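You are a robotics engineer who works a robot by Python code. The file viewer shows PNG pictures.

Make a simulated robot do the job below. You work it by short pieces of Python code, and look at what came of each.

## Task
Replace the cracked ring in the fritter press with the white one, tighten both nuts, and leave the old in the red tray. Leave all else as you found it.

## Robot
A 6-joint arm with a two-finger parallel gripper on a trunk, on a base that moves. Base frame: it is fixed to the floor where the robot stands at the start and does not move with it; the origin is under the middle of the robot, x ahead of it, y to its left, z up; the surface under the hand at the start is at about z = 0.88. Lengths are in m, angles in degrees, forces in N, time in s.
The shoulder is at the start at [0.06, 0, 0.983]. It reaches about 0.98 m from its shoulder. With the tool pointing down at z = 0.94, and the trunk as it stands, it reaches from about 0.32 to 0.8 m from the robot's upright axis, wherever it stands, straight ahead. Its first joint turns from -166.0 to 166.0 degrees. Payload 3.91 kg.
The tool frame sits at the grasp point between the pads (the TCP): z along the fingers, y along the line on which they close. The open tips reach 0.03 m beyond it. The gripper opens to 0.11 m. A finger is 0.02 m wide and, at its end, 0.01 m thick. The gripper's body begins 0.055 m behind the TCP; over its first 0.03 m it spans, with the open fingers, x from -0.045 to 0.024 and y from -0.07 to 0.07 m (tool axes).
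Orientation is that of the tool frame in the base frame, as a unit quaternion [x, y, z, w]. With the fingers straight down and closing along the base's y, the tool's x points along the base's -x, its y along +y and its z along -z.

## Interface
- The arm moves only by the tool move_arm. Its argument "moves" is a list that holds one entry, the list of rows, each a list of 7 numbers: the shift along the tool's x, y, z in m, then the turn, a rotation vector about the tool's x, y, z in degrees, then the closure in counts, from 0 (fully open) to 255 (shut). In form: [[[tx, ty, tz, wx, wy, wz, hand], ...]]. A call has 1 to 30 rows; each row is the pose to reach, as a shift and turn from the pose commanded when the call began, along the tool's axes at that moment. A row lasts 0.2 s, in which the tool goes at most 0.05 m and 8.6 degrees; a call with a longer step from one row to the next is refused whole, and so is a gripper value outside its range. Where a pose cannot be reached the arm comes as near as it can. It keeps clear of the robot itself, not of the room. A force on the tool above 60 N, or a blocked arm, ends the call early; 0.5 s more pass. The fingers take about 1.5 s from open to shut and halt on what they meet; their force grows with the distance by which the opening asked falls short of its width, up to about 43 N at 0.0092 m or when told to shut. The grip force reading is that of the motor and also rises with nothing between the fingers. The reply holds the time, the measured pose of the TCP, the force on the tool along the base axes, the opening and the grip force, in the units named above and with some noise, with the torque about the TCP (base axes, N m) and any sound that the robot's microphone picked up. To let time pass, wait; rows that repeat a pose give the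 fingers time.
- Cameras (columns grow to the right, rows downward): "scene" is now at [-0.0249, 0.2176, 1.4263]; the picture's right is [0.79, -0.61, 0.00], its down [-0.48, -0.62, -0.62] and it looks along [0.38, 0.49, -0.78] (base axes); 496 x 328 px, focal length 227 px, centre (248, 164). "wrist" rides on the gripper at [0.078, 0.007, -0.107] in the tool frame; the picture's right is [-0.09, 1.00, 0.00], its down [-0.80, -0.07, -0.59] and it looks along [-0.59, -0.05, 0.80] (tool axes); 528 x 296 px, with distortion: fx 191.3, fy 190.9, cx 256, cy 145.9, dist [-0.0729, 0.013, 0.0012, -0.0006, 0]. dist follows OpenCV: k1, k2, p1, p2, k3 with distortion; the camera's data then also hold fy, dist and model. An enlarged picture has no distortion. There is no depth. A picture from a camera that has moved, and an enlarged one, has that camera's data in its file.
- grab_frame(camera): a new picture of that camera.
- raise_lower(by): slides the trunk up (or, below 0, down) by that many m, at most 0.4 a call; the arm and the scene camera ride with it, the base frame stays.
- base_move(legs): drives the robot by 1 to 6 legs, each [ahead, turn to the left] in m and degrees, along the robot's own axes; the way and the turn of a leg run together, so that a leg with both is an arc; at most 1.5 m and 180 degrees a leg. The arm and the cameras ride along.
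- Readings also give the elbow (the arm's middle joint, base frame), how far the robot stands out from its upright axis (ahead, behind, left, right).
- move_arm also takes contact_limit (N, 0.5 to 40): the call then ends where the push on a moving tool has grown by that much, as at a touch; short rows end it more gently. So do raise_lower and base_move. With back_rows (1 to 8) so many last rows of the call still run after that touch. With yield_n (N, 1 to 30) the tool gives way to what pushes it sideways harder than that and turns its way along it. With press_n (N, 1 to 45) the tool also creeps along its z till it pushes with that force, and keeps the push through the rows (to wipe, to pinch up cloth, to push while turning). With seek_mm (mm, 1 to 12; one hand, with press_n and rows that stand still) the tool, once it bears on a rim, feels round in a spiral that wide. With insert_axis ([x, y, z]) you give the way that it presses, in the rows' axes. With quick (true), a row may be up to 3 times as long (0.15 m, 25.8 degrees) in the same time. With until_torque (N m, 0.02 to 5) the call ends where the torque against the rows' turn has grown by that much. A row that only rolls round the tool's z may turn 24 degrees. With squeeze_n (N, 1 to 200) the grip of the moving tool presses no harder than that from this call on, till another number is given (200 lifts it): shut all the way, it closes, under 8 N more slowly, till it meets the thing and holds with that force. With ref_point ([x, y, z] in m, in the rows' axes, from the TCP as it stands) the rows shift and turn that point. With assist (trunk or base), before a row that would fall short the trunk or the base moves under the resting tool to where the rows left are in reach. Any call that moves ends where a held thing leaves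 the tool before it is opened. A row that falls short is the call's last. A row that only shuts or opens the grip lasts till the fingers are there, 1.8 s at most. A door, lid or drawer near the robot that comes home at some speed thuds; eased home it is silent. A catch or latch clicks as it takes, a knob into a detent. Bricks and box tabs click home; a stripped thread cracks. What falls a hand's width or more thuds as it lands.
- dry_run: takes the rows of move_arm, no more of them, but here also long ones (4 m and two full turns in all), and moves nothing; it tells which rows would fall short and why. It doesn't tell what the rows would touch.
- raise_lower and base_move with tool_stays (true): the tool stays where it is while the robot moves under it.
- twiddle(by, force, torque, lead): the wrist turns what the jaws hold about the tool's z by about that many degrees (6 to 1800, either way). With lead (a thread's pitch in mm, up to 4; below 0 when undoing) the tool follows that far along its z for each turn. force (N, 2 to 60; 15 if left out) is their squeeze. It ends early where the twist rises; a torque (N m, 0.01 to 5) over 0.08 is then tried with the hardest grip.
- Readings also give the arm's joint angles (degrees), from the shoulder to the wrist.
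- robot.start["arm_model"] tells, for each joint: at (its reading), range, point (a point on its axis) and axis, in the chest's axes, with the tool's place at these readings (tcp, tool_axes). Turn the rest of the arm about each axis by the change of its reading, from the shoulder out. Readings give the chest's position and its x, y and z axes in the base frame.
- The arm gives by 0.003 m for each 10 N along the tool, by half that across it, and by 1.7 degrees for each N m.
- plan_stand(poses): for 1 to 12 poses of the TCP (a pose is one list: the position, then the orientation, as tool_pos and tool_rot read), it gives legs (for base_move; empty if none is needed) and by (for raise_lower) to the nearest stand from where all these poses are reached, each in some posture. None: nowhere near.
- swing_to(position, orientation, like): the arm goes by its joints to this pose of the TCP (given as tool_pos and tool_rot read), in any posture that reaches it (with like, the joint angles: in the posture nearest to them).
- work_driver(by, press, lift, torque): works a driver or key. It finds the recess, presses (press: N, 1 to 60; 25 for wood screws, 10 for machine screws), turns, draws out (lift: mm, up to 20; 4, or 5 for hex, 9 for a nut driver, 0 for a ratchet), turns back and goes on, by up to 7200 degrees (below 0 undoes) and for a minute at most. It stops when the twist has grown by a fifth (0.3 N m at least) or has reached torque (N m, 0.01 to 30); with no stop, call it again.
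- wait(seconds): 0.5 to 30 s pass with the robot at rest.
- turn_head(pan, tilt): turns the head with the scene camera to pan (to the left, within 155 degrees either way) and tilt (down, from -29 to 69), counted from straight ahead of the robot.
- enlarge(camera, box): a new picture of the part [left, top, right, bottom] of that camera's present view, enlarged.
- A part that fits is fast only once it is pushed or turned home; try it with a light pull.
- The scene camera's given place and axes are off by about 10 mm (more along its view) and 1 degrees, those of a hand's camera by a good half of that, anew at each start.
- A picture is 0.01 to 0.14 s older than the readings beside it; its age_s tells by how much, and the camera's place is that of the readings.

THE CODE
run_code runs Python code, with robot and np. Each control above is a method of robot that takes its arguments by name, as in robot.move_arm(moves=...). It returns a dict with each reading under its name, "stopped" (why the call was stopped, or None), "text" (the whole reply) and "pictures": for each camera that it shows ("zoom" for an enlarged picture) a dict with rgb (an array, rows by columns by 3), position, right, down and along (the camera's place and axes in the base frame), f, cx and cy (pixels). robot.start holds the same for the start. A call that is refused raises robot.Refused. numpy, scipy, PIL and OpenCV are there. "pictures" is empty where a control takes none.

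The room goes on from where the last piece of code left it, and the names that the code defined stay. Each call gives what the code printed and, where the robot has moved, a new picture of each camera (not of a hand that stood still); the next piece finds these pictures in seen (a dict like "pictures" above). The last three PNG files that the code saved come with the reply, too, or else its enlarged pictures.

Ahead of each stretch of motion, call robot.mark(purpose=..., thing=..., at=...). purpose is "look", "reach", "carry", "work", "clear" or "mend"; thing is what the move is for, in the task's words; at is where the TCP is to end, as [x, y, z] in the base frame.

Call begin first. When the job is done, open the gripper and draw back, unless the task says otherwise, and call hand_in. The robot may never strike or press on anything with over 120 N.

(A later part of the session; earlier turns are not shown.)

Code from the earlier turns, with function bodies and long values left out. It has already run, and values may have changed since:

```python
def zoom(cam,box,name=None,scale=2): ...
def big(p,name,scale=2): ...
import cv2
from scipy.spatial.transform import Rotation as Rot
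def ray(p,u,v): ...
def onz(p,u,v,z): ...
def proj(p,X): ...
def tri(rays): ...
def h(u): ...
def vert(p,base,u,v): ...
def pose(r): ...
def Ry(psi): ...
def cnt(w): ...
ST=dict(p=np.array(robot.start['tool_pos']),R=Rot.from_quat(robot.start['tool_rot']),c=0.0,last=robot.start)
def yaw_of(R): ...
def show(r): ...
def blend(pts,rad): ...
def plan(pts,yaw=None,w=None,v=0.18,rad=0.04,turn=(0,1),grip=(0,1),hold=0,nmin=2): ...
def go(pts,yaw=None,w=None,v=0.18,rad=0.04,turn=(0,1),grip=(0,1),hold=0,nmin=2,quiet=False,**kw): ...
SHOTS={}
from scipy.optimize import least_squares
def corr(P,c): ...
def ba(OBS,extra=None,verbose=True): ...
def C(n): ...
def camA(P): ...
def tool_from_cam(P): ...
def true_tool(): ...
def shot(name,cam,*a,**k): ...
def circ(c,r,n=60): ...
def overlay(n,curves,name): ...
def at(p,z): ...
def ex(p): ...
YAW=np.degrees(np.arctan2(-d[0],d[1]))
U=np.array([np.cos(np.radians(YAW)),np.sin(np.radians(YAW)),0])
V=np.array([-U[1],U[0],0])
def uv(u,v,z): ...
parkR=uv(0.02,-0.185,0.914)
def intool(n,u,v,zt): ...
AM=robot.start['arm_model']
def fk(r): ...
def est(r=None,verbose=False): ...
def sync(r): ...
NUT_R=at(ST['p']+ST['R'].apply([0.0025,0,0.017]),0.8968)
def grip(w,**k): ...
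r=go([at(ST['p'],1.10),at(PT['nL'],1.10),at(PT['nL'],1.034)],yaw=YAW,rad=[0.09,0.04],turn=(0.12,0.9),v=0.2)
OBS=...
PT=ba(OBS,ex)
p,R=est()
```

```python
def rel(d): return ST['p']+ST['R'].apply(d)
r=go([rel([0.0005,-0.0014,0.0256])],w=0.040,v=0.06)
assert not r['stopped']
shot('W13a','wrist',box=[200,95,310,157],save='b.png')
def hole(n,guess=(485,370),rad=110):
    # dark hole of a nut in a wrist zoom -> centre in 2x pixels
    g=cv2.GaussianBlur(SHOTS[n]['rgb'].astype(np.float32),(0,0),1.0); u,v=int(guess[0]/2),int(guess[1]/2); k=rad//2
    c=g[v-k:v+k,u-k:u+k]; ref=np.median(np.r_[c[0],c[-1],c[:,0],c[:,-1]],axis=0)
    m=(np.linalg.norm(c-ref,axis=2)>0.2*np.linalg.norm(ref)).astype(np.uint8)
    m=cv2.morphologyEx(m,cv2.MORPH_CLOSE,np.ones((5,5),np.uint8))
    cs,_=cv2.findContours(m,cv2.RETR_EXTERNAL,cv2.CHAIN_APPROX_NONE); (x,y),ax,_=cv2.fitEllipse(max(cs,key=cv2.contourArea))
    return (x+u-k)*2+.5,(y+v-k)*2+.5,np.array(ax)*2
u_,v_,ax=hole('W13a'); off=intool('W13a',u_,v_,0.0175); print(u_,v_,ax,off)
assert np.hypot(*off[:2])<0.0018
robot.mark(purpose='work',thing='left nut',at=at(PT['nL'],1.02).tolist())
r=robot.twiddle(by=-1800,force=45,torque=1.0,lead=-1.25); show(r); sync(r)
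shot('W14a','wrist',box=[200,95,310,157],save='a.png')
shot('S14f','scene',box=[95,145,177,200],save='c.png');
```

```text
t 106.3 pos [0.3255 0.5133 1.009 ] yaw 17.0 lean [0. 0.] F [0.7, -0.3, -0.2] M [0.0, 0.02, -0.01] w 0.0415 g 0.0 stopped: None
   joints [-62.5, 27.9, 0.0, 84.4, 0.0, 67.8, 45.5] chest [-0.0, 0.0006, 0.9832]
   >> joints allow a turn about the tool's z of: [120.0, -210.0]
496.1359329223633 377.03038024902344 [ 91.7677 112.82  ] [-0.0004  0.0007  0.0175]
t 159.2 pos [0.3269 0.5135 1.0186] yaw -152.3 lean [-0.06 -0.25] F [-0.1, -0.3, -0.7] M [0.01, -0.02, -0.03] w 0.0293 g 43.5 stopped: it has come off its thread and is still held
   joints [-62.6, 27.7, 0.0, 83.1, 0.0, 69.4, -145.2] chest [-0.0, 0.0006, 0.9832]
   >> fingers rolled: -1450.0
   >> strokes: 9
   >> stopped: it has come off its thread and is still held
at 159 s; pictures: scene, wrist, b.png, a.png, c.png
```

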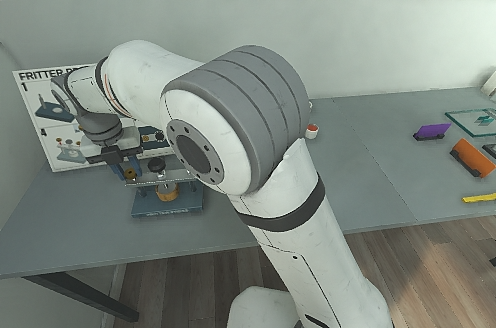

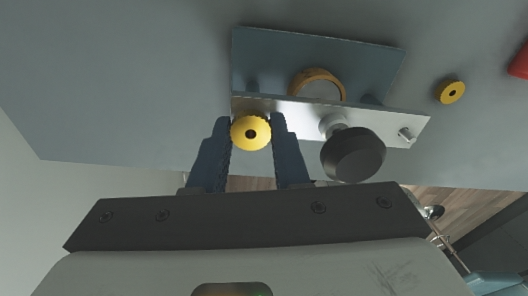

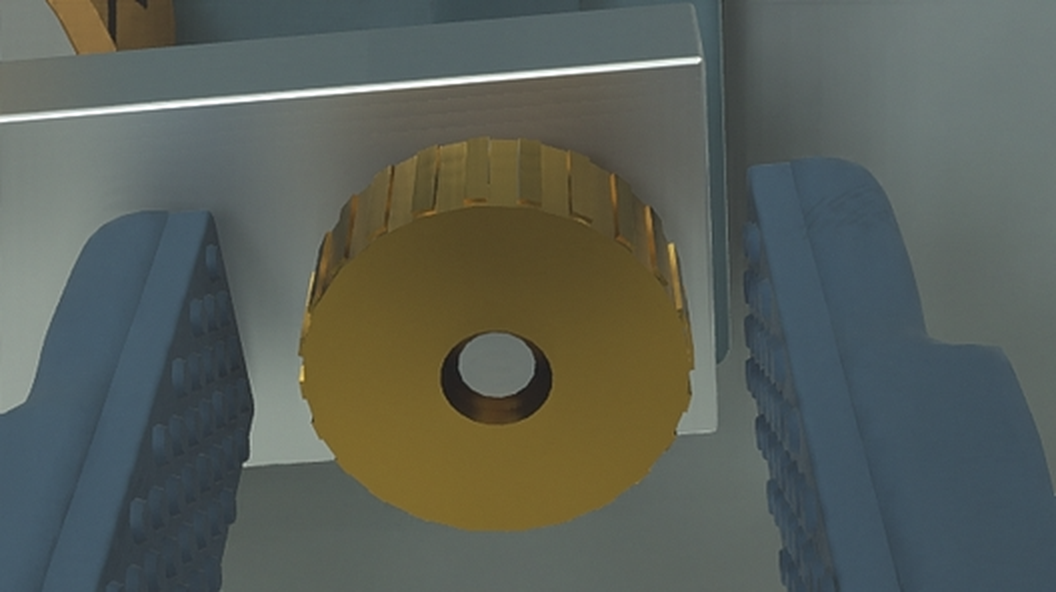

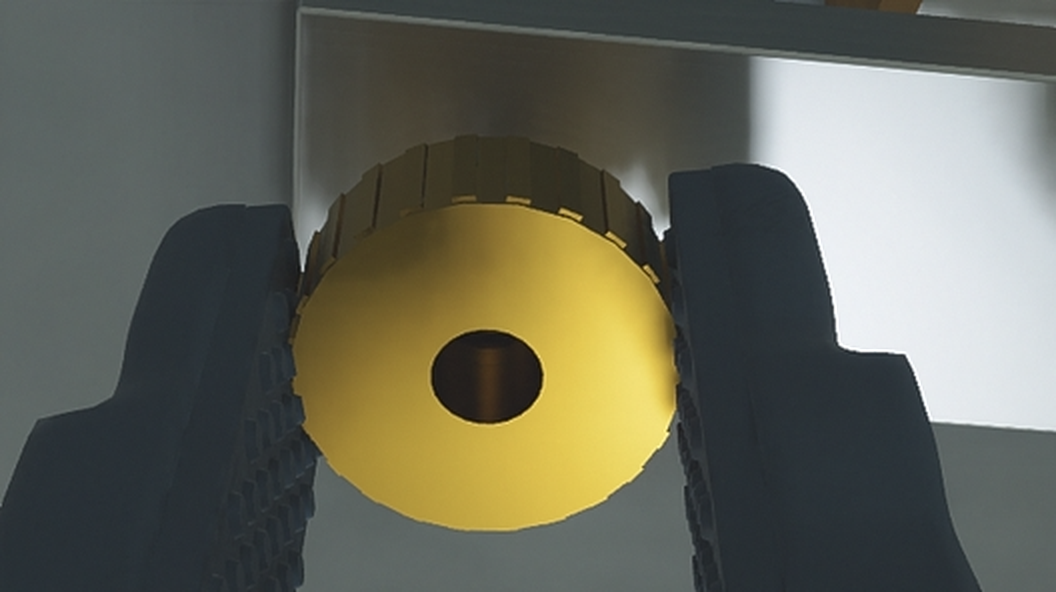

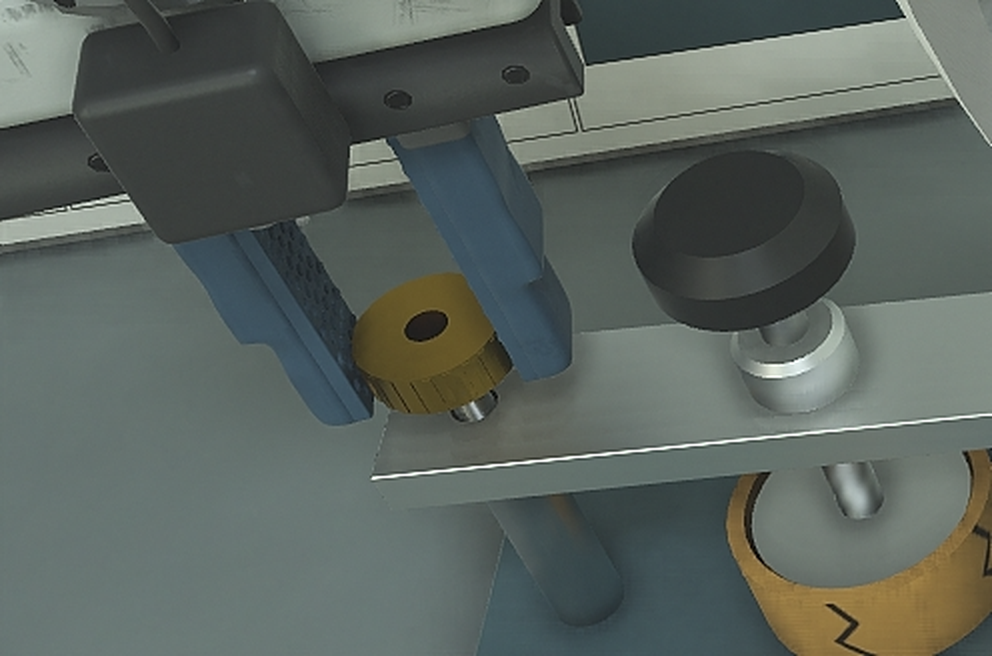

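```python
shot('W14b','wrist',box=[305,100,445,190]); shot('S14r','scene',box=[270,95,352,150],save='b.png')
print('nut top',vert(C('S14f'),PT['nL'],h(426),h(326)),ST['p'])
ST['c']=255.0
parkL=uv(-0.01,0.21,0.914)
robot.mark(purpose='carry',thing='left nut',at=parkL.tolist())
r=go([at(ST['p'],1.031)],v=0.03,contact_limit=8)
assert not r['stopped'] and r['width']>0.025
r=go([at(ST['p'],1.055),at(parkL,1.04),at(parkL,0.921)],yaw=YAW+180,rad=[0.02,0.06],turn=(0.1,0.9))
assert not r['stopped'] and r['width']>0.025
r=go([at(parkL,0.910)],v=0.01,contact_limit=3)
shot('W15a','wrist',box=[200,95,310,157],save='a.png')
shot('S15f','scene',at(parkL,0.9),half=41,save='c.png');
```

```text
nut top [0.3255 0.5131 1.0033] [0.3263 0.5136 1.0185]
t 160.2 pos [0.3269 0.5125 1.0316] yaw -152.3 lean [-0.06 -0.25] F [0.3, 0.2, -0.7] M [0.02, -0.04, -0.01] w 0.0293 g 43.9 stopped: None
   joints [-62.5, 27.3, 0.0, 81.8, 0.0, 71.2, -145.2] chest [-0.0, 0.0006, 0.9832]
   >> joints allow a turn about the tool's z of: [310.0, -20.0]
t 162.9 pos [0.2735 0.6468 0.9214] yaw -162.9 lean [-0.15  0.21] F [-1.0, 0.2, -1.4] M [-0.02, 0.01, 0.03] w 0.0293 g 42.3 stopped: None
   joints [-71.7, 47.4, 0.0, 63.8, 0.1, 68.6, -125.5] chest [-0.0001, 0.0006, 0.9832]
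   >> joints allow a turn about the tool's z of: [290.0, -40.0]
t 165.2 pos [0.2731 0.6438 0.9124] yaw -162.9 lean [-0.13  0.1 ] F [-0.9, -0.2, 1.2] M [-0.03, 0.0, -0.02] w 0.0293 g 42.5 stopped: stopped in row 8: the force on the tool changed by as much as was asked; the commanded pose now lies on the row's line, as far along as the tool got
   joints [-71.6, 47.8, 0.0, 64.6, 0.1, 67.5, -125.6] chest [-0.0001, 0.0006, 0.9831]
   >> joints allow a turn about the tool's z of: [290.0, -40.0]
   >> stopped in row 8: the force on the tool changed by as much as was asked; the commanded pose now lies on the row's line, as far along as the tool got
at 165 s; pictures: scene, wrist, b.png, a.png, c.png
```

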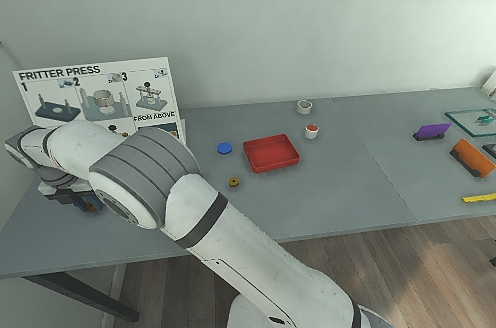

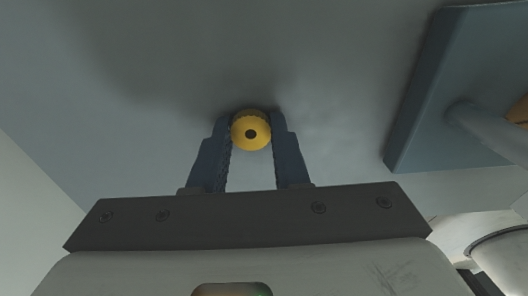

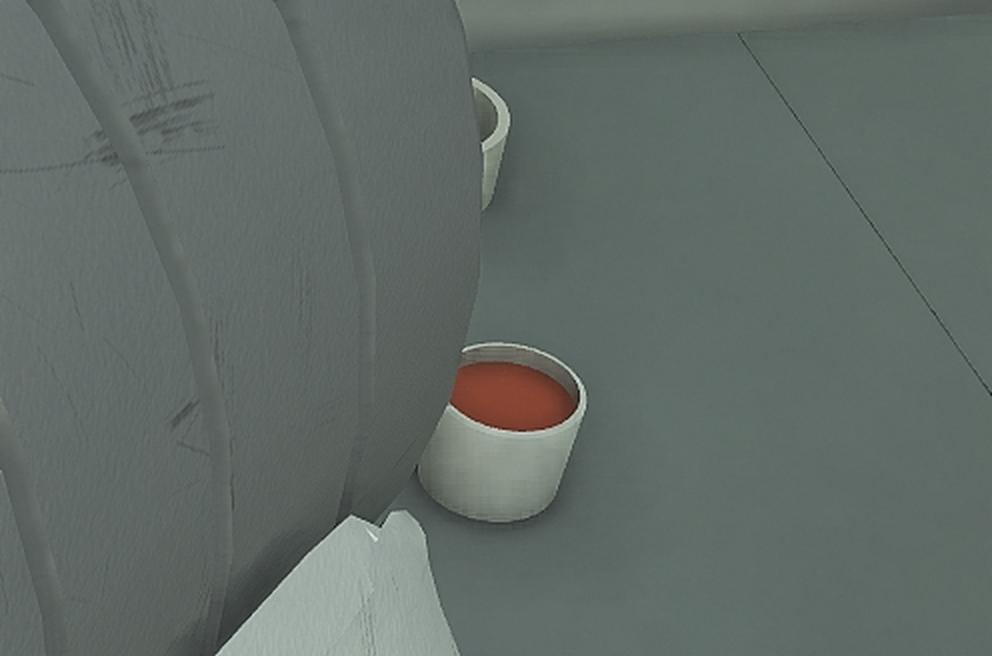

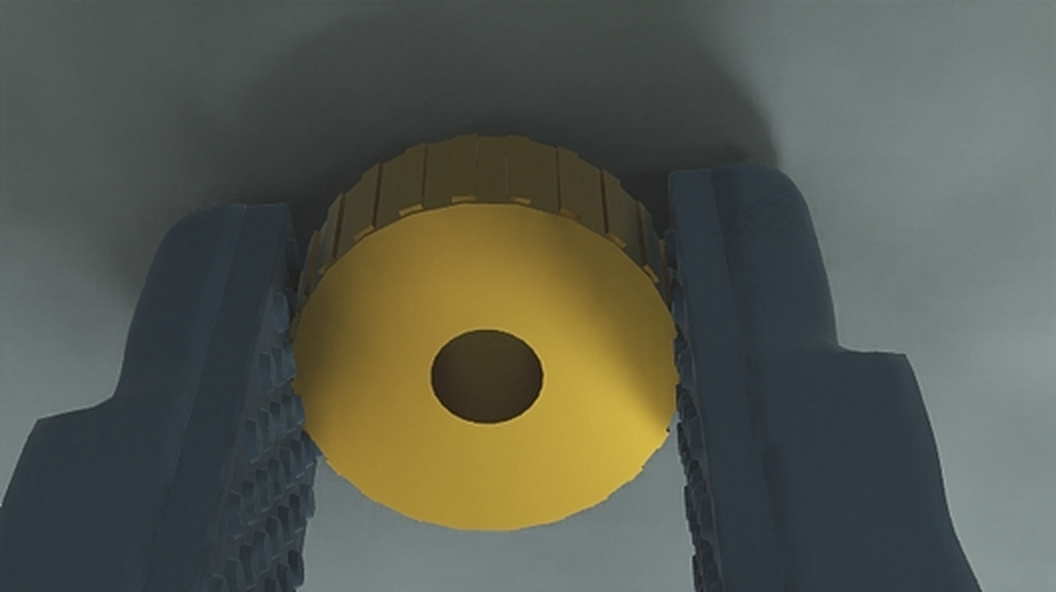

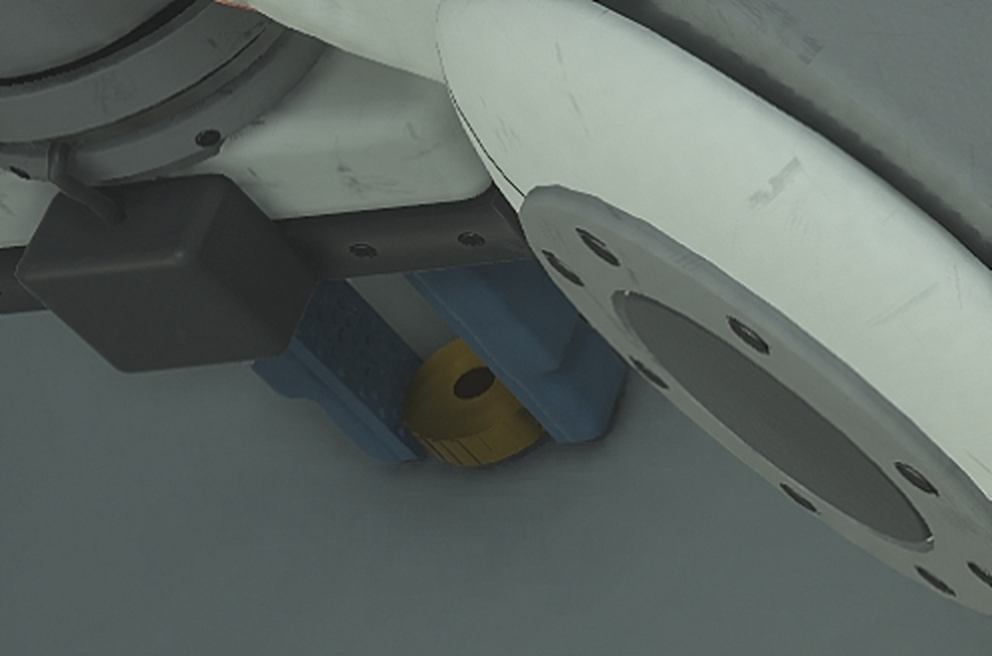

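```python
shot('S15r','scene',box=[270,90,352,145],save='b.png'); shot('S15t','scene',box=[215,125,310,192])
NUT_L=at(ST['p'],0.8968)
robot.mark(purpose='clear',thing='left nut',at=ST['p'].tolist())
grip(0.060)
shot('W16a','wrist',box=[200,95,310,157])
CEN=(PT['nR']+PT['nL'])/2
robot.mark(purpose='reach',thing='crossbar of the fritter press',at=at(CEN,1.025).tolist())
r=go([at(ST['p'],1.11),at(CEN,1.11),at(CEN,1.072)],yaw=YAW+180,rad=[0.08,0.03],v=0.2)
est(verbose=True)
shot('W17a','wrist',box=[160,50,340,151],save='a.png')
shot('S17f','scene',box=[115,140,210,203],save='c.png');
```

```text
t 166.0 pos [0.2732 0.6439 0.9121] yaw -162.9 lean [-0.13  0.1 ] F [-1.1, -0.1, -0.3] M [0.0, 0.02, -0.01] w 0.06 g 0.1 stopped: None
   joints [-71.6, 47.8, 0.0, 64.6, 0.1, 67.5, -125.6] chest [-0.0001, 0.0006, 0.9831]
   >> mean force: [0.05, -0.01, 0.08]
   >> joints allow a turn about the tool's z of: [290.0, -40.0]
t 169.3 pos [0.3483 0.4457 1.0734] yaw -162.9 lean [-0.13  0.1 ] F [1.6, -0.1, -0.8] M [0.01, 0.0, 0.0] w 0.06 g 0.1 stopped: None
   joints [-57.1, 18.9, 0.0, 87.8, 0.1, 73.1, -140.1] chest [-0.0, 0.0006, 0.9832]
   >> joints allow a turn about the tool's z of: [310.0, -30.0]
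read [0.3483 0.4457 1.0734] -162.86 [-0.13  0.1 ]
cam [0.3471 0.4468 1.074 ] -162.92 [-0.05  0.06]
fk [0.3483 0.4469 1.0745] -162.82 [0.03 0.22]
cmd [0.3462 0.4461 1.072 ] -162.90 [0. 0.]
at 169 s; pictures: scene, wrist, b.png, a.png, c.png
```

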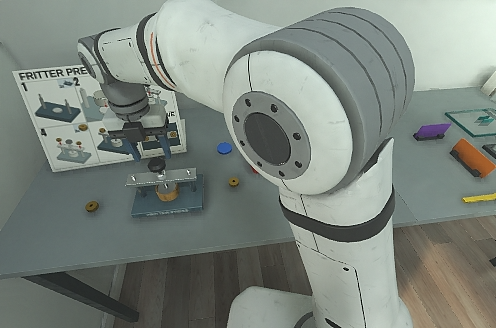

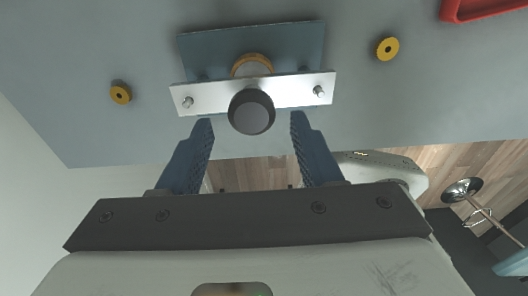

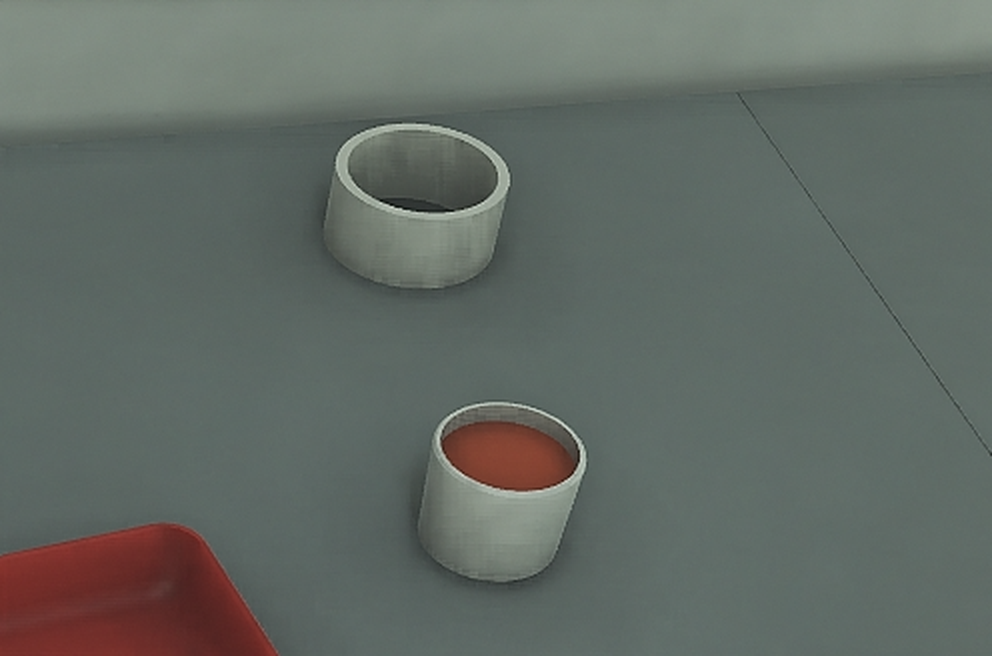

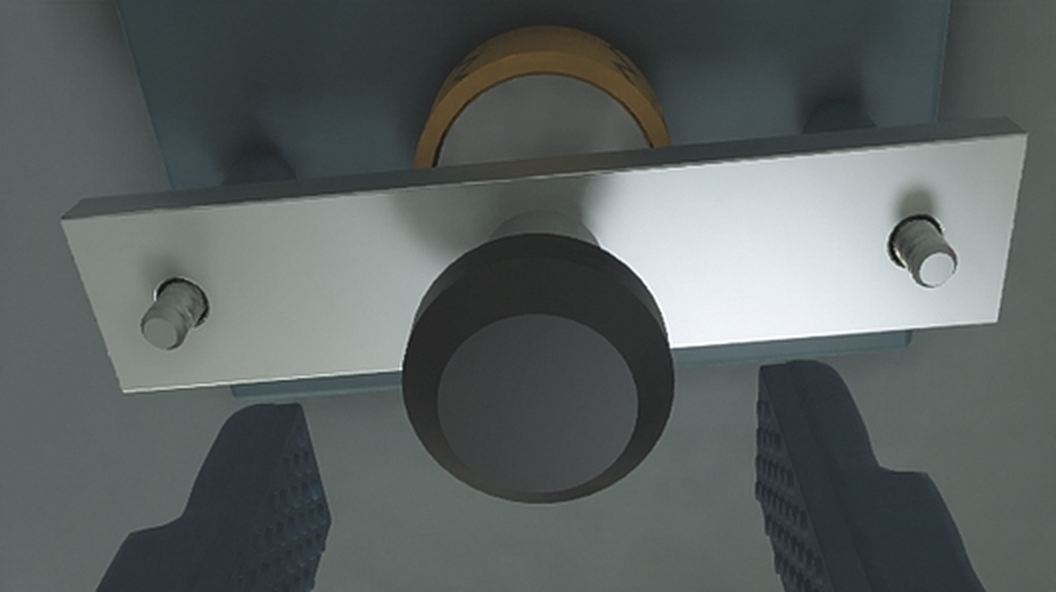

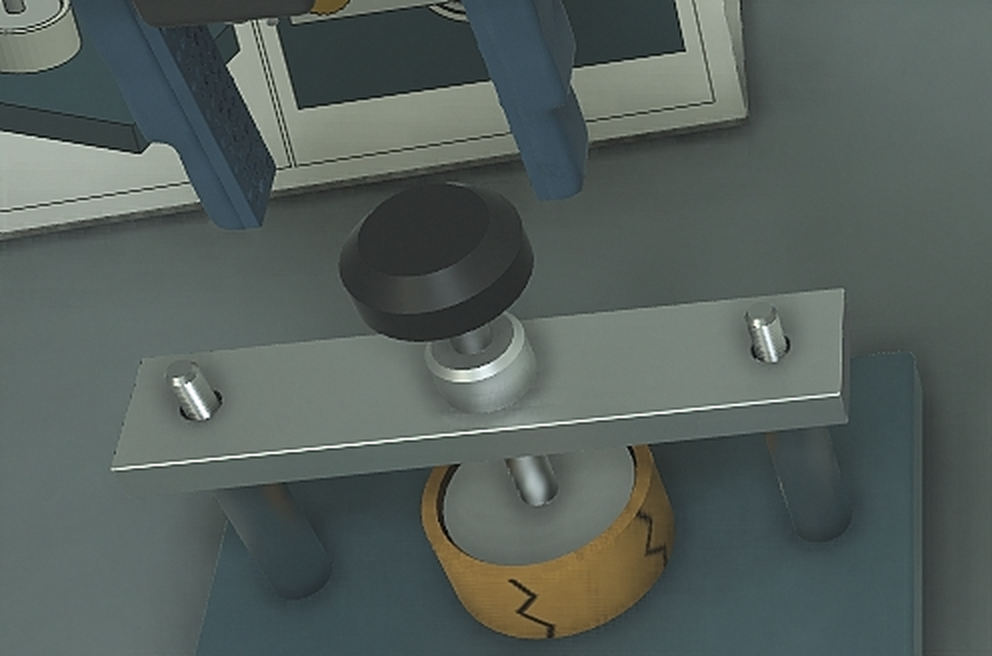

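```python
def cam_at(n,p,R):
    P=C(n); Q=dict(P); D=R*P['tR'].inv()
    Q['position']=p+D.apply(P['position']-P['tp'])
    for k in ('right','down','along'): Q[k]=D.apply(P[k])
    return Q
def locate(obs,verbose=True):
    p0,Rr=est()
    def f(x):
        p=p0+x[:3]; R=Rot.from_rotvec(x[3:])*Rr; res=[]
        for n,X,u,v in obs: res+=list((proj(cam_at(n,p,R),PT[X] if isinstance(X,str) else X)[0]-[h(u),h(v)])*2/1.2)
        return np.r_[res,x[:3]/0.0007,x[3:]/0.0015]
    s=least_squares(f,np.zeros(6),x_scale=0.001); p=p0+s.x[:3]; R=Rot.from_rotvec(s.x[3:])*Rr
    if verbose: print('located',p,'%.2f'%yaw_of(R),np.degrees(R.apply([0,0,1])[:2]).round(2),'res',s.fun[:-6].round(1),'cmd',ST['p'])
    return p,R
p,R=locate([('W17a','btBL',62,218),('W17a','btFL',123,392),('W17a','btBR',1028,134),('W17a','btFR',997,321),('W17a','studL',160,333),('W17a','studR',936,269.5)])
print('knob',onz(cam_at('W17a',p,R),h(538),h(405),PT['knob'][2]))
ST['p']=p
r=go([at(PT['knob'],1.025)],w=0.054,v=0.08)
assert not r['stopped']
r=grip(0.0)
shot('W18a','wrist',box=[130,60,370,195],save='a.png')
shot('S18f','scene',box=[115,140,210,203],save='c.png');
```

```text
located [0.3467 0.446  1.074 ] -162.82 [-0.08  0.14] res [-0.8  0.1  0.6 -0.7 -0.7  0.   0.1  0.3  0.5  1.3  0.3 -0.6] cmd [0.3462 0.4461 1.072 ]
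knob [0.346  0.4459 1.0299]
t 171.1 pos [0.3472 0.4468 1.0228] yaw -162.9 lean [-0.13  0.1 ] F [0.4, -0.3, -0.2] M [0.0, -0.03, 0.0] w 0.0539 g 0.1 stopped: None
   joints [-57.2, 20.8, 0.0, 93.1, 0.1, 66.1, -140.0] chest [-0.0, 0.0006, 0.9832]
   >> joints allow a turn about the tool's z of: [310.0, -30.0]
t 172.2 pos [0.3473 0.4469 1.0224] yaw -162.9 lean [-0.13  0.1 ] F [-0.1, -1.1, 0.1] M [-0.07, -0.01, -0.02] w 0.0415 g 42.2 stopped: None
   joints [-57.2, 20.8, 0.0, 93.1, 0.1, 66.1, -140.0] chest [-0.0001, 0.0005, 0.9832]
   >> mean force: [-0.13, -0.11, 0.45]
   >> joints allow a turn about the tool's z of: [310.0, -30.0]
at 172 s; pictures: scene, wrist, a.png, c.png
```

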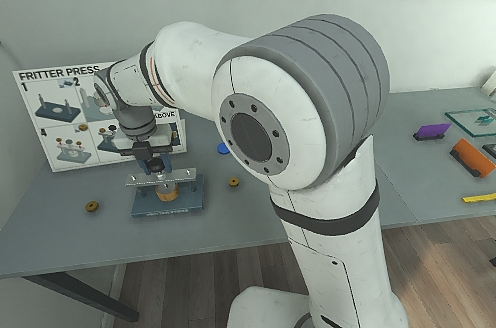

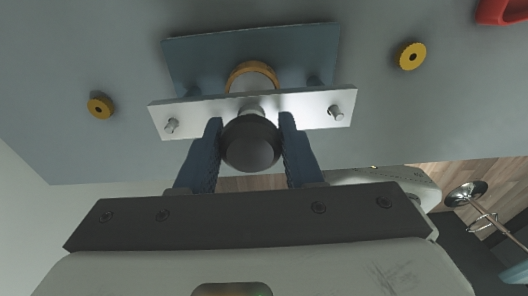

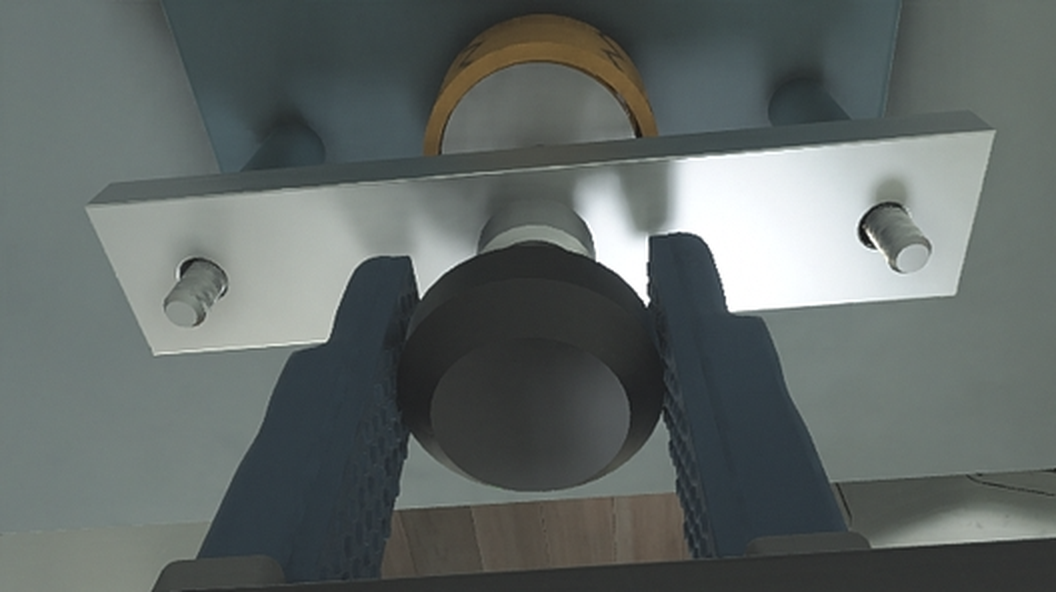

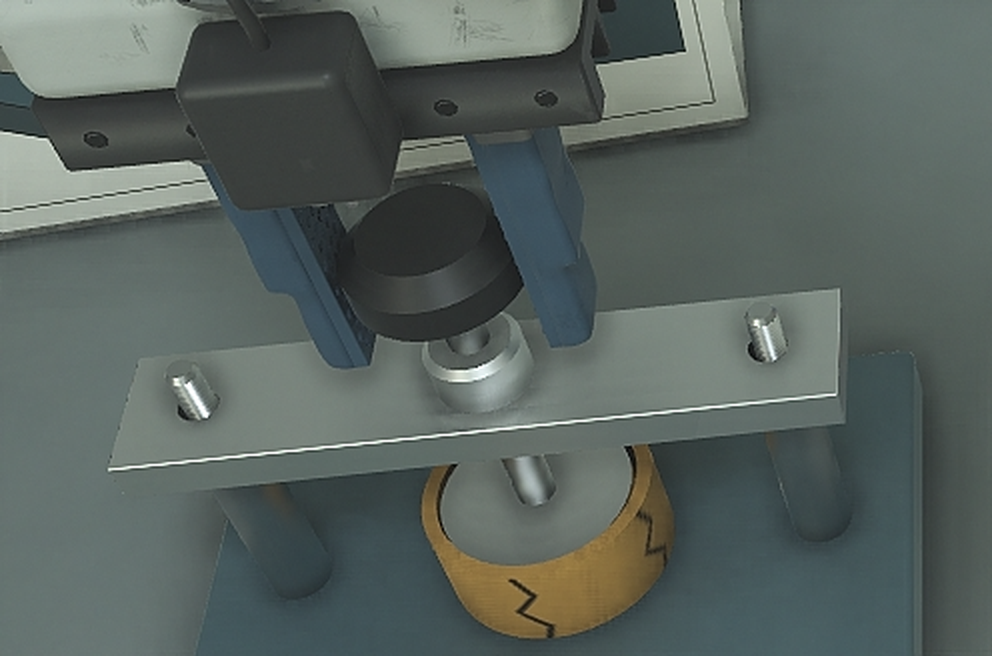

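```python
p,R=locate([('W18a','studL',181,311),('W18a','studR',913,258)])
BAR_SEAT=(p.copy(),R); print(np.array([np.dot(p-CEN,U),np.dot(p-CEN,V)]))
parkB=uv(-0.06,-0.26,0.98)
robot.mark(purpose='carry',thing='crossbar of the fritter press',at=parkB.tolist())
r=go([at(ST['p']-0.0005*V,1.058)],v=0.03,contact_limit=12)
shot('W19a','wrist',box=[130,60,370,195],save='a.png')
shot('S19f','scene',box=[115,140,210,203],save='c.png');
```

```text
located [0.3462 0.4468 1.0238] -162.75 [-0.13  0.18] res [-0.1  1.7 -0.  -1.3] cmd [0.346  0.4464 1.025 ]
[0.0002 0.0007]
t 174.2 pos [0.347  0.4463 1.0572] yaw -162.9 lean [-0.13  0.1 ] F [0.3, 0.8, -2.0] M [-0.03, 0.0, -0.03] w 0.0415 g 43.1 stopped: None
   joints [-57.2, 19.4, 0.0, 89.8, 0.1, 70.7, -140.0] chest [-0.0, 0.0007, 0.9832]
   >> joints allow a turn about the tool's z of: [310.0, -30.0]
at 174 s; pictures: scene, wrist, a.png, c.png
```

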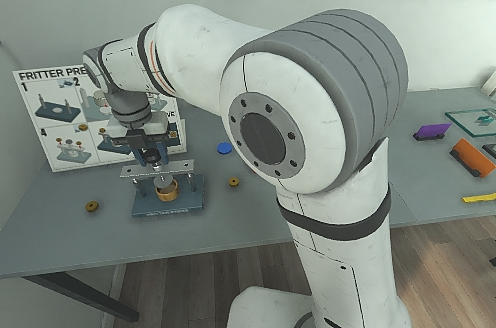

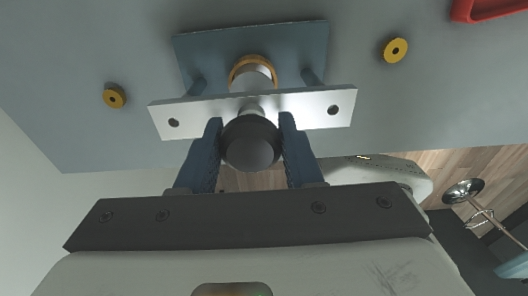

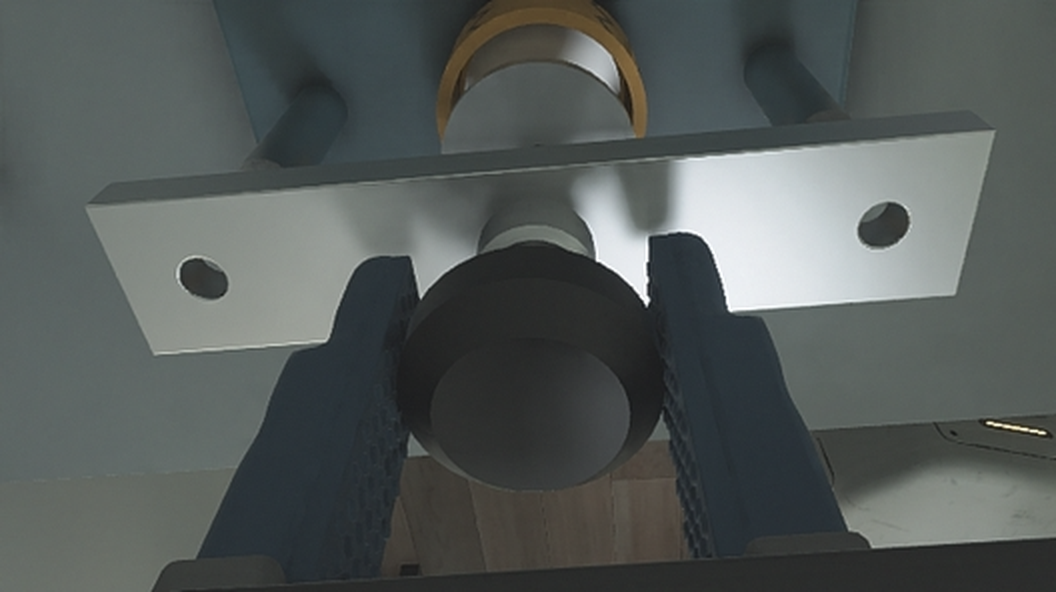

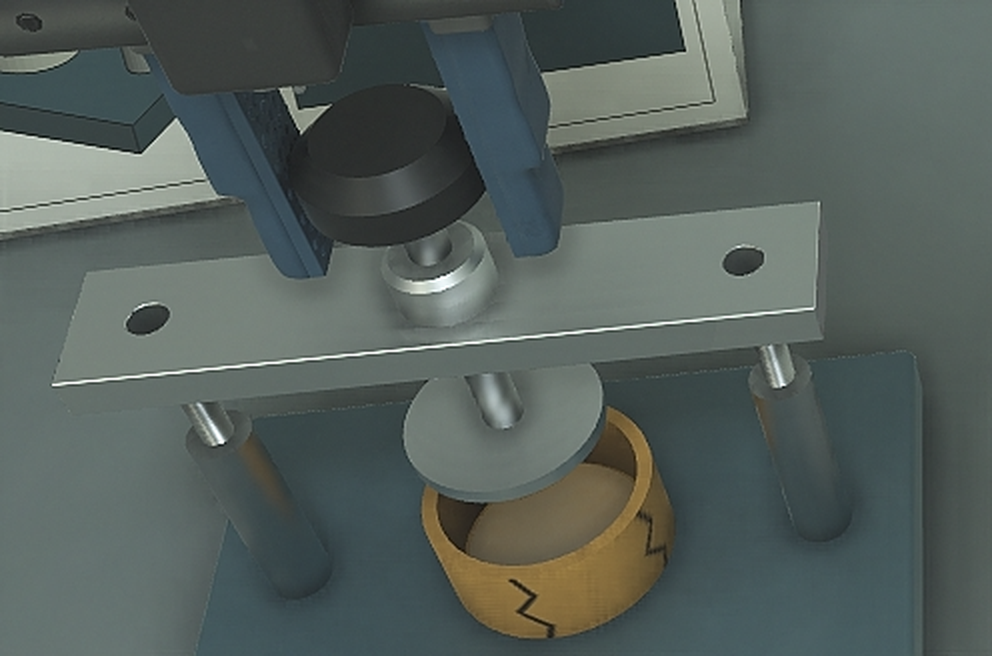

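```python
P=C('S19f'); dt=vert(P,CEN,h(504),h(414)); a=onz(P,h(480),h(490),dt[2]); db=vert(P,a,h(484),h(502)); print(dt,a,db,np.linalg.norm((a-dt)[:2]))
p,R=est(); DISC=p[2]-db[2]; print(p,DISC)
zt=0.8805+DISC
parkB=at(parkB,zt)
robot.mark(purpose='carry',thing='crossbar of the fritter press',at=parkB.tolist())
r=go([at(ST['p'],1.125),at(parkB,1.125),at(parkB,zt+0.008)],rad=[0.03,0.09],v=0.18)
assert not r['stopped'] and r['width']>0.035
r=go([at(parkB,zt-0.005)],v=0.01,contact_limit=4)
shot('W20a','wrist',box=[130,60,370,195],save='a.png')
shot('S20f','scene',at(parkB,0.93),half=48,save='c.png');
```

```text
[0.3458 0.4465 0.9614] [0.3222 0.4427 0.9614] [0.3219 0.443  0.9566] 0.023957899419945115
[0.347  0.4465 1.0572] 0.10055300991717453
t 177.9 pos [0.3681 0.1793 0.9844] yaw -162.9 lean [-0.13  0.1 ] F [-0.1, -0.7, -2.6] M [-0.01, 0.0, 0.0] w 0.0415 g 42.8 stopped: None
   joints [-30.2, 0.1, 0.0, 126.9, 0.1, 53.0, -167.1] chest [0.0001, 0.0006, 0.9831]
   >> joints allow a turn about the tool's z of: [340.0, 0.0]
t 179.8 pos [0.3682 0.1812 0.9809] yaw -162.9 lean [-0.13  0.1 ] F [0.0, 0.4, -3.3] M [0.03, -0.01, 0.01] w 0.0415 g 43.3 stopped: stopped in row 7: the force on the tool changed by as much as was asked; the commanded pose now lies on the row's line, as far along as the tool got
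   joints [-30.4, 0.5, 0.0, 127.2, 0.1, 52.3, -166.9] chest [0.0001, 0.0006, 0.9831]
   >> joints allow a turn about the tool's z of: [340.0, 0.0]
   >> stopped in row 7: the force on the tool changed by as much as was asked; the commanded pose now lies on the row's line, as far along as the tool got
at 180 s; pictures: scene, wrist, a.png, c.png
```

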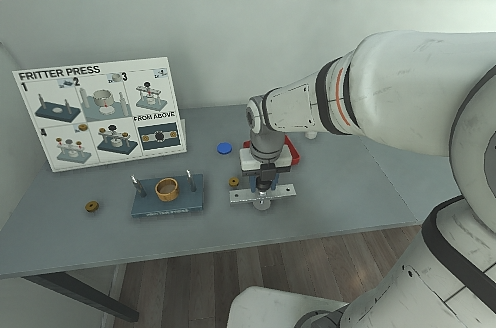

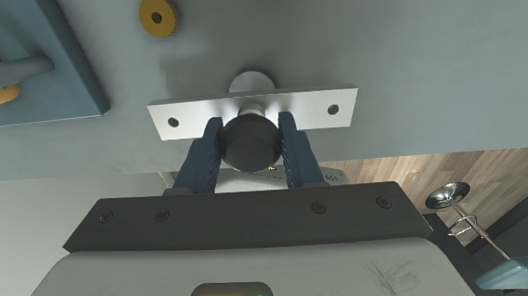

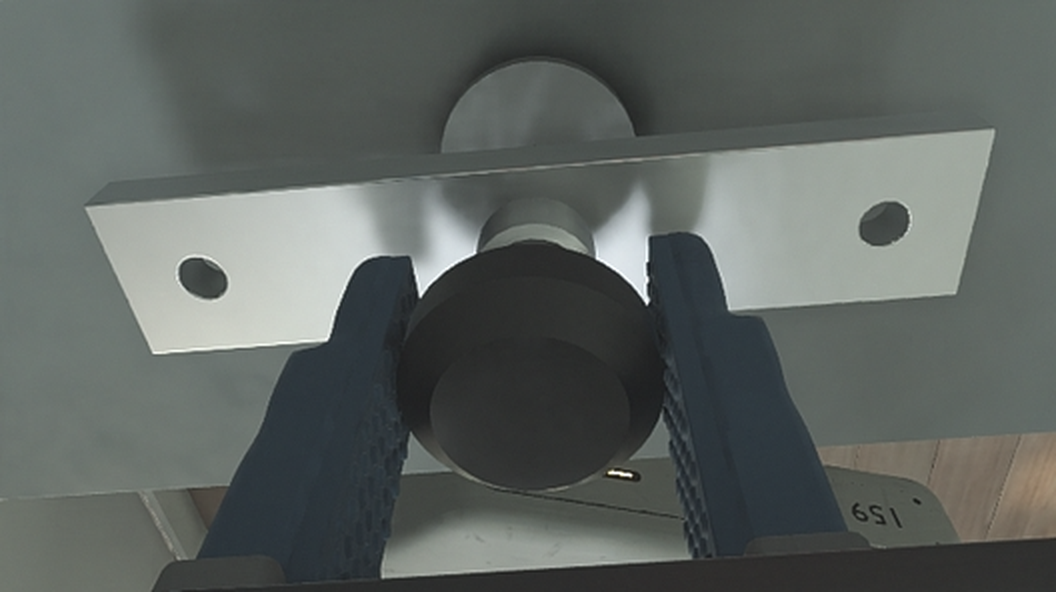

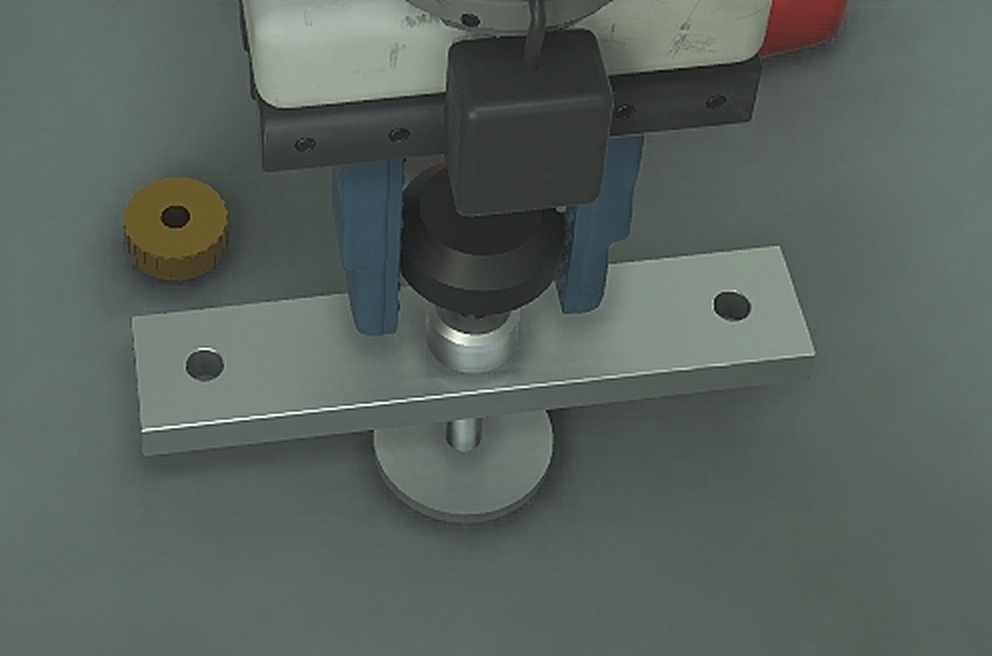

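```python
BAR_PARK=(ST['p'].copy(),ST['R'])
shot('S20p','scene',box=[127,160,209,215],save='a.png')
def fitcirc(obs,x0,fix=None):
    # obs: (camera, [(u,v)..], dz) points on a level circle; x = cx,cy,cz,r
    def f(x):
        res=[]
        for P,pts,dz,dr in obs:
            for u,v in pts: res.append((np.linalg.norm(onz(P,h(u),h(v),x[2]+dz)[:2]-x[:2])-x[3]-dr)/0.0004)
        for i,(val,sd) in (fix or {}).items(): res.append((x[i]-val)/sd)
        return res
    s=least_squares(f,x0,x_scale=0.001); return s.x,np.round(s.fun,1)
P=C('S15r')
top=[(335,163),(360,133),(408,123),(470,137),(511,179),(490,209),(435,219),(370,205)]
bot=[(330,252),(365,277),(420,289),(470,280)]
print(fitcirc([(P,bot,0,0)],[0.85,0.06,0.88,0.03],{2:(0.8805,1e-4),3:(0.029,0.0003)}))
print(fitcirc([(P,top,0,0)],[0.85,0.06,0.91,0.03],{2:(0.9145,1e-4)}))
print(fitcirc([(P,top,0,0),(C('W12r'),[(374,436),(430,415),(520,430),(560,505),(470,492),(604,495)],0,0)],[0.85,0.06,0.91,0.03]))
def touv(X): return np.array([(X-CEN)@U,(X-CEN)@V,X[2]])
for q in ((0,147),(400,118),(737,93),(990,73)): X=onz(P,h(q[0]),h(q[1]),0.8805); print('edge',X,touv(X))
print('cup',onz(P,h(489),h(535),0.8805))
big(SHOTS['S15t'],'b.png')
print('nutR',onz(C('S20f'),h(175.5),h(215.5),0.8968),NUT_R)
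shot('S20w','scene',box=[160,40,310,140],save='c.png');
```

```text
(array([0.8493, 0.0621, 0.8805, 0.0292]), array([ 1.1, -0.7, -0.4,  0.9,  0. ,  0.6]))
(array([0.8404, 0.0634, 0.9145, 0.0292]), array([ 0.9, -0.3,  0.2, -1.3,  1.3,  0.7, -1.8,  0.3,  0. ]))
(array([0.8533, 0.0618, 0.9062, 0.0295]), array([ 1.5,  0.5,  0.9, -0.8,  1.6,  0.8, -1.7,  0.6,  1.6, -1.4, -0.8, -2. , -1.5,  0.6]))
edge [0.884  0.2101 0.8805] [ 0.4447 -0.3836  0.8805]
edge [0.9276 0.065  0.8805] [ 0.4436 -0.5352  0.8805]
edge [ 0.9656 -0.0604  0.8805] [ 0.4431 -0.6662  0.8805]
edge [ 0.9956 -0.1566  0.8805] [ 0.4435 -0.7669  0.8805]
cup [0.6929 0.0371 0.8805]
nutR [0.4205 0.2733 0.8968] [0.4223 0.2725 0.8968]
at 180 s; pictures: a.png, b.png, c.png
```

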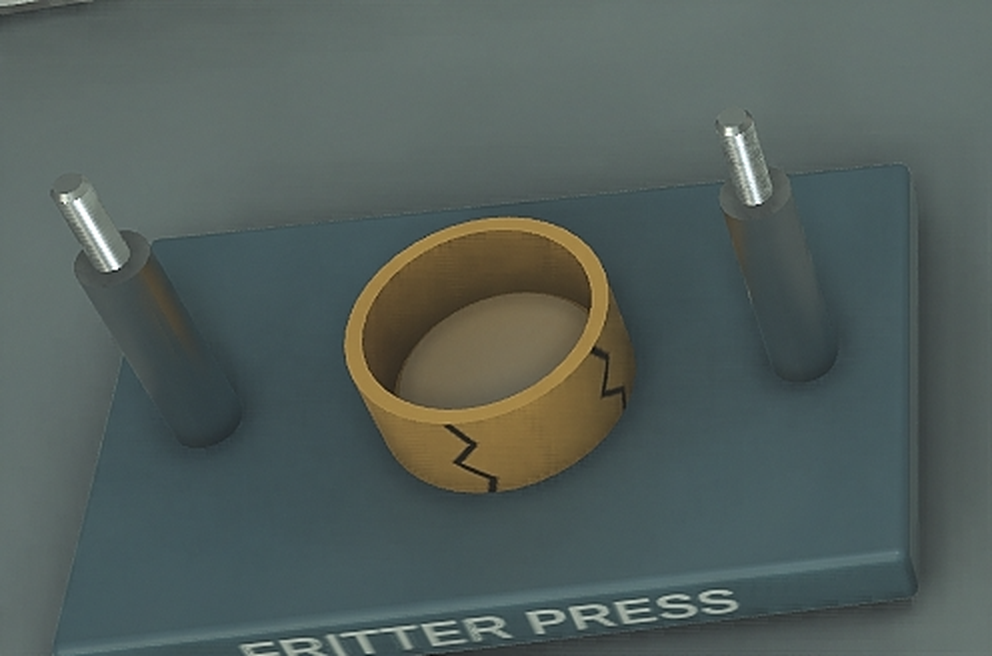

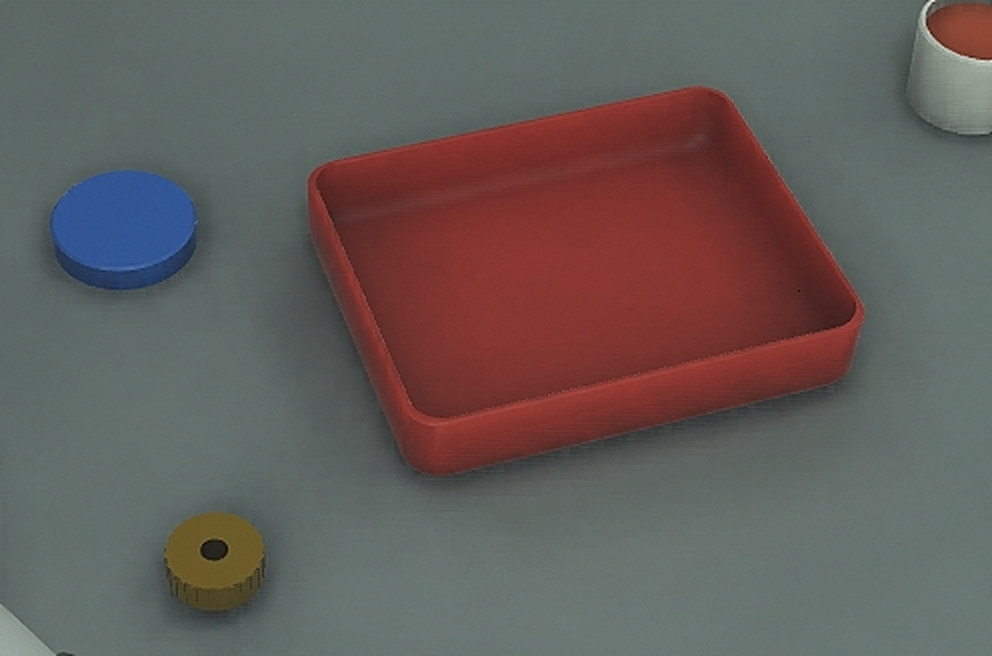

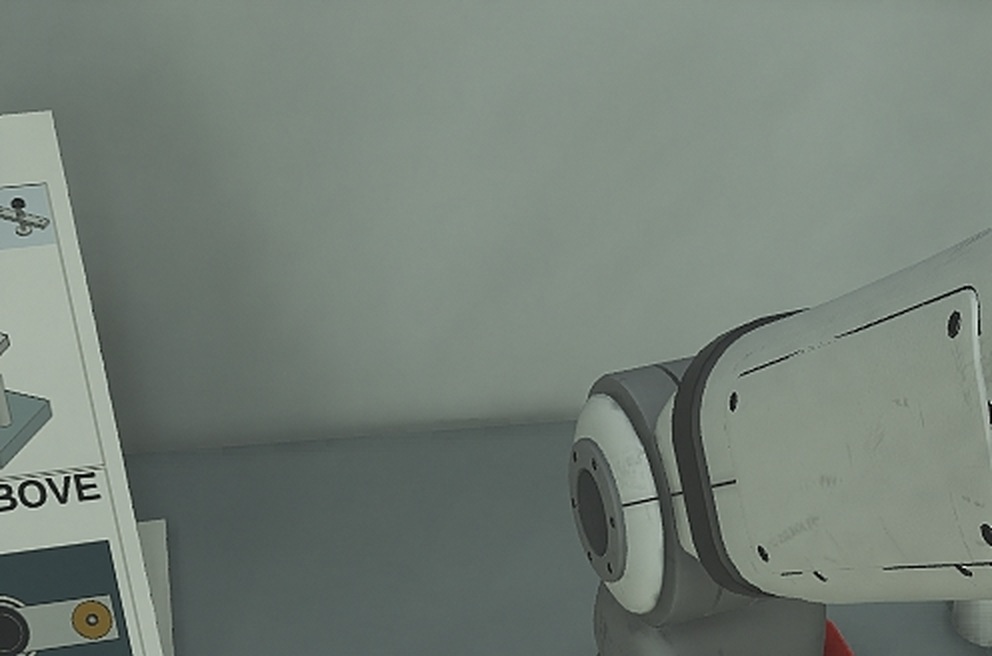

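```python
P=C('S20p')
top=[(345,347),(378,275),(440,230),(512,217),(580,243),(608,300),(578,365),(520,408),(445,424),(375,402)]
x,res=fitcirc([(P,top,0,0)],[*CEN[:2],0.93,0.03],{0:(CEN[0],0.0005),1:(CEN[1],0.0005)}); print(x,res)
x2,res=fitcirc([(P,[(400,458),(440,486),(485,493),(545,479),(600,440),(635,378)],0,0)],[*CEN[:2],0.90,0.03],{0:(CEN[0],0.0005),1:(CEN[1],0.0005)}); print(x2,res)
P=C('S15t'); b=onz(P,h(437),h(476),0.8805); t=vert(P,b,h(436),h(421)); print(b,t)
TR=np.array([onz(P,h(u),h(v),t[2]) for u,v in ((413,426),(870,320),(718,82),(303,166))]); print(TR,TR.mean(0)); TRAY=TR.mean(0)
robot.mark(purpose='clear',thing='crossbar of the fritter press',at=ST['p'].tolist())
r=go([ST['p']],w=0.06,nmin=3)
shot('W21a','wrist',box=[130,60,370,195],save='b.png')
gOld=at(CEN,x[2]+0.011)
robot.mark(purpose='reach',thing='cracked ring',at=gOld.tolist())
r=go([at(ST['p'],1.085),at(CEN,1.085),gOld],yaw=YAW+90,w=0.078,rad=[0.055,0.05],turn=(0.1,0.75),grip=(0.0,0.5),v=0.2)
assert not r['stopped']
est(verbose=True)
shot('W22a','wrist',box=[160,50,340,151+30],save='a.png')
shot('S22f','scene',box=[127,160,209,215],save='c.png');
```

```text
[0.3461 0.4462 0.9304 0.0295] [ 0.4 -1.   0.9  0.6 -1.2  0.4 -0.3  0.4  0.1 -0.2 -0.2  0.3]
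[0.3462 0.4461 0.9019 0.0293] [-0.5  0.2  0.7  0.1 -1.1  0.6  0.  -0. ]
[0.4736 0.211  0.8805] [0.4735 0.2121 0.9078]
[[0.4703 0.219  0.9078]
 [0.5405 0.0767 0.9078]
 [0.6532 0.1326 0.9078]
 [0.5839 0.2746 0.9078]] [0.562  0.1757 0.9078]
t 180.8 pos [0.3683 0.1809 0.9808] yaw -162.9 lean [-0.13  0.1 ] F [0.1, 0.3, 0.0] M [0.0, -0.01, 0.0] w 0.0603 g 0.1 stopped: None
   joints [-30.3, 0.5, 0.0, 127.3, 0.2, 52.2, -166.9] chest [-0.0, 0.0005, 0.9832]
   >> mean force: [0.04, -0.26, -0.74]
   >> joints allow a turn about the tool's z of: [340.0, 0.0]
t 185.9 pos [0.3445 0.4453 0.9411] yaw 107.1 lean [ 0.02 -0.16] F [0.2, -0.1, 1.1] M [0.04, -0.01, 0.02] w 0.0762 g 0.1 stopped: None
   joints [-57.4, 25.3, 0.0, 100.1, -0.1, 54.7, -49.6] chest [-0.0001, 0.0005, 0.9832]
   >> joints allow a turn about the tool's z of: [220.0, -120.0]
read [0.3445 0.4453 0.9411] 107.09 [ 0.02 -0.16]
cam [0.3441 0.4439 0.9419] 107.06 [ 0.11 -0.16]
fk [0.3447 0.4454 0.9404] 107.06 [ 0.02 -0.12]
cmd [0.3462 0.4461 0.9414] 107.10 [0. 0.]
at 186 s; pictures: scene, wrist, b.png, a.png, c.png
```

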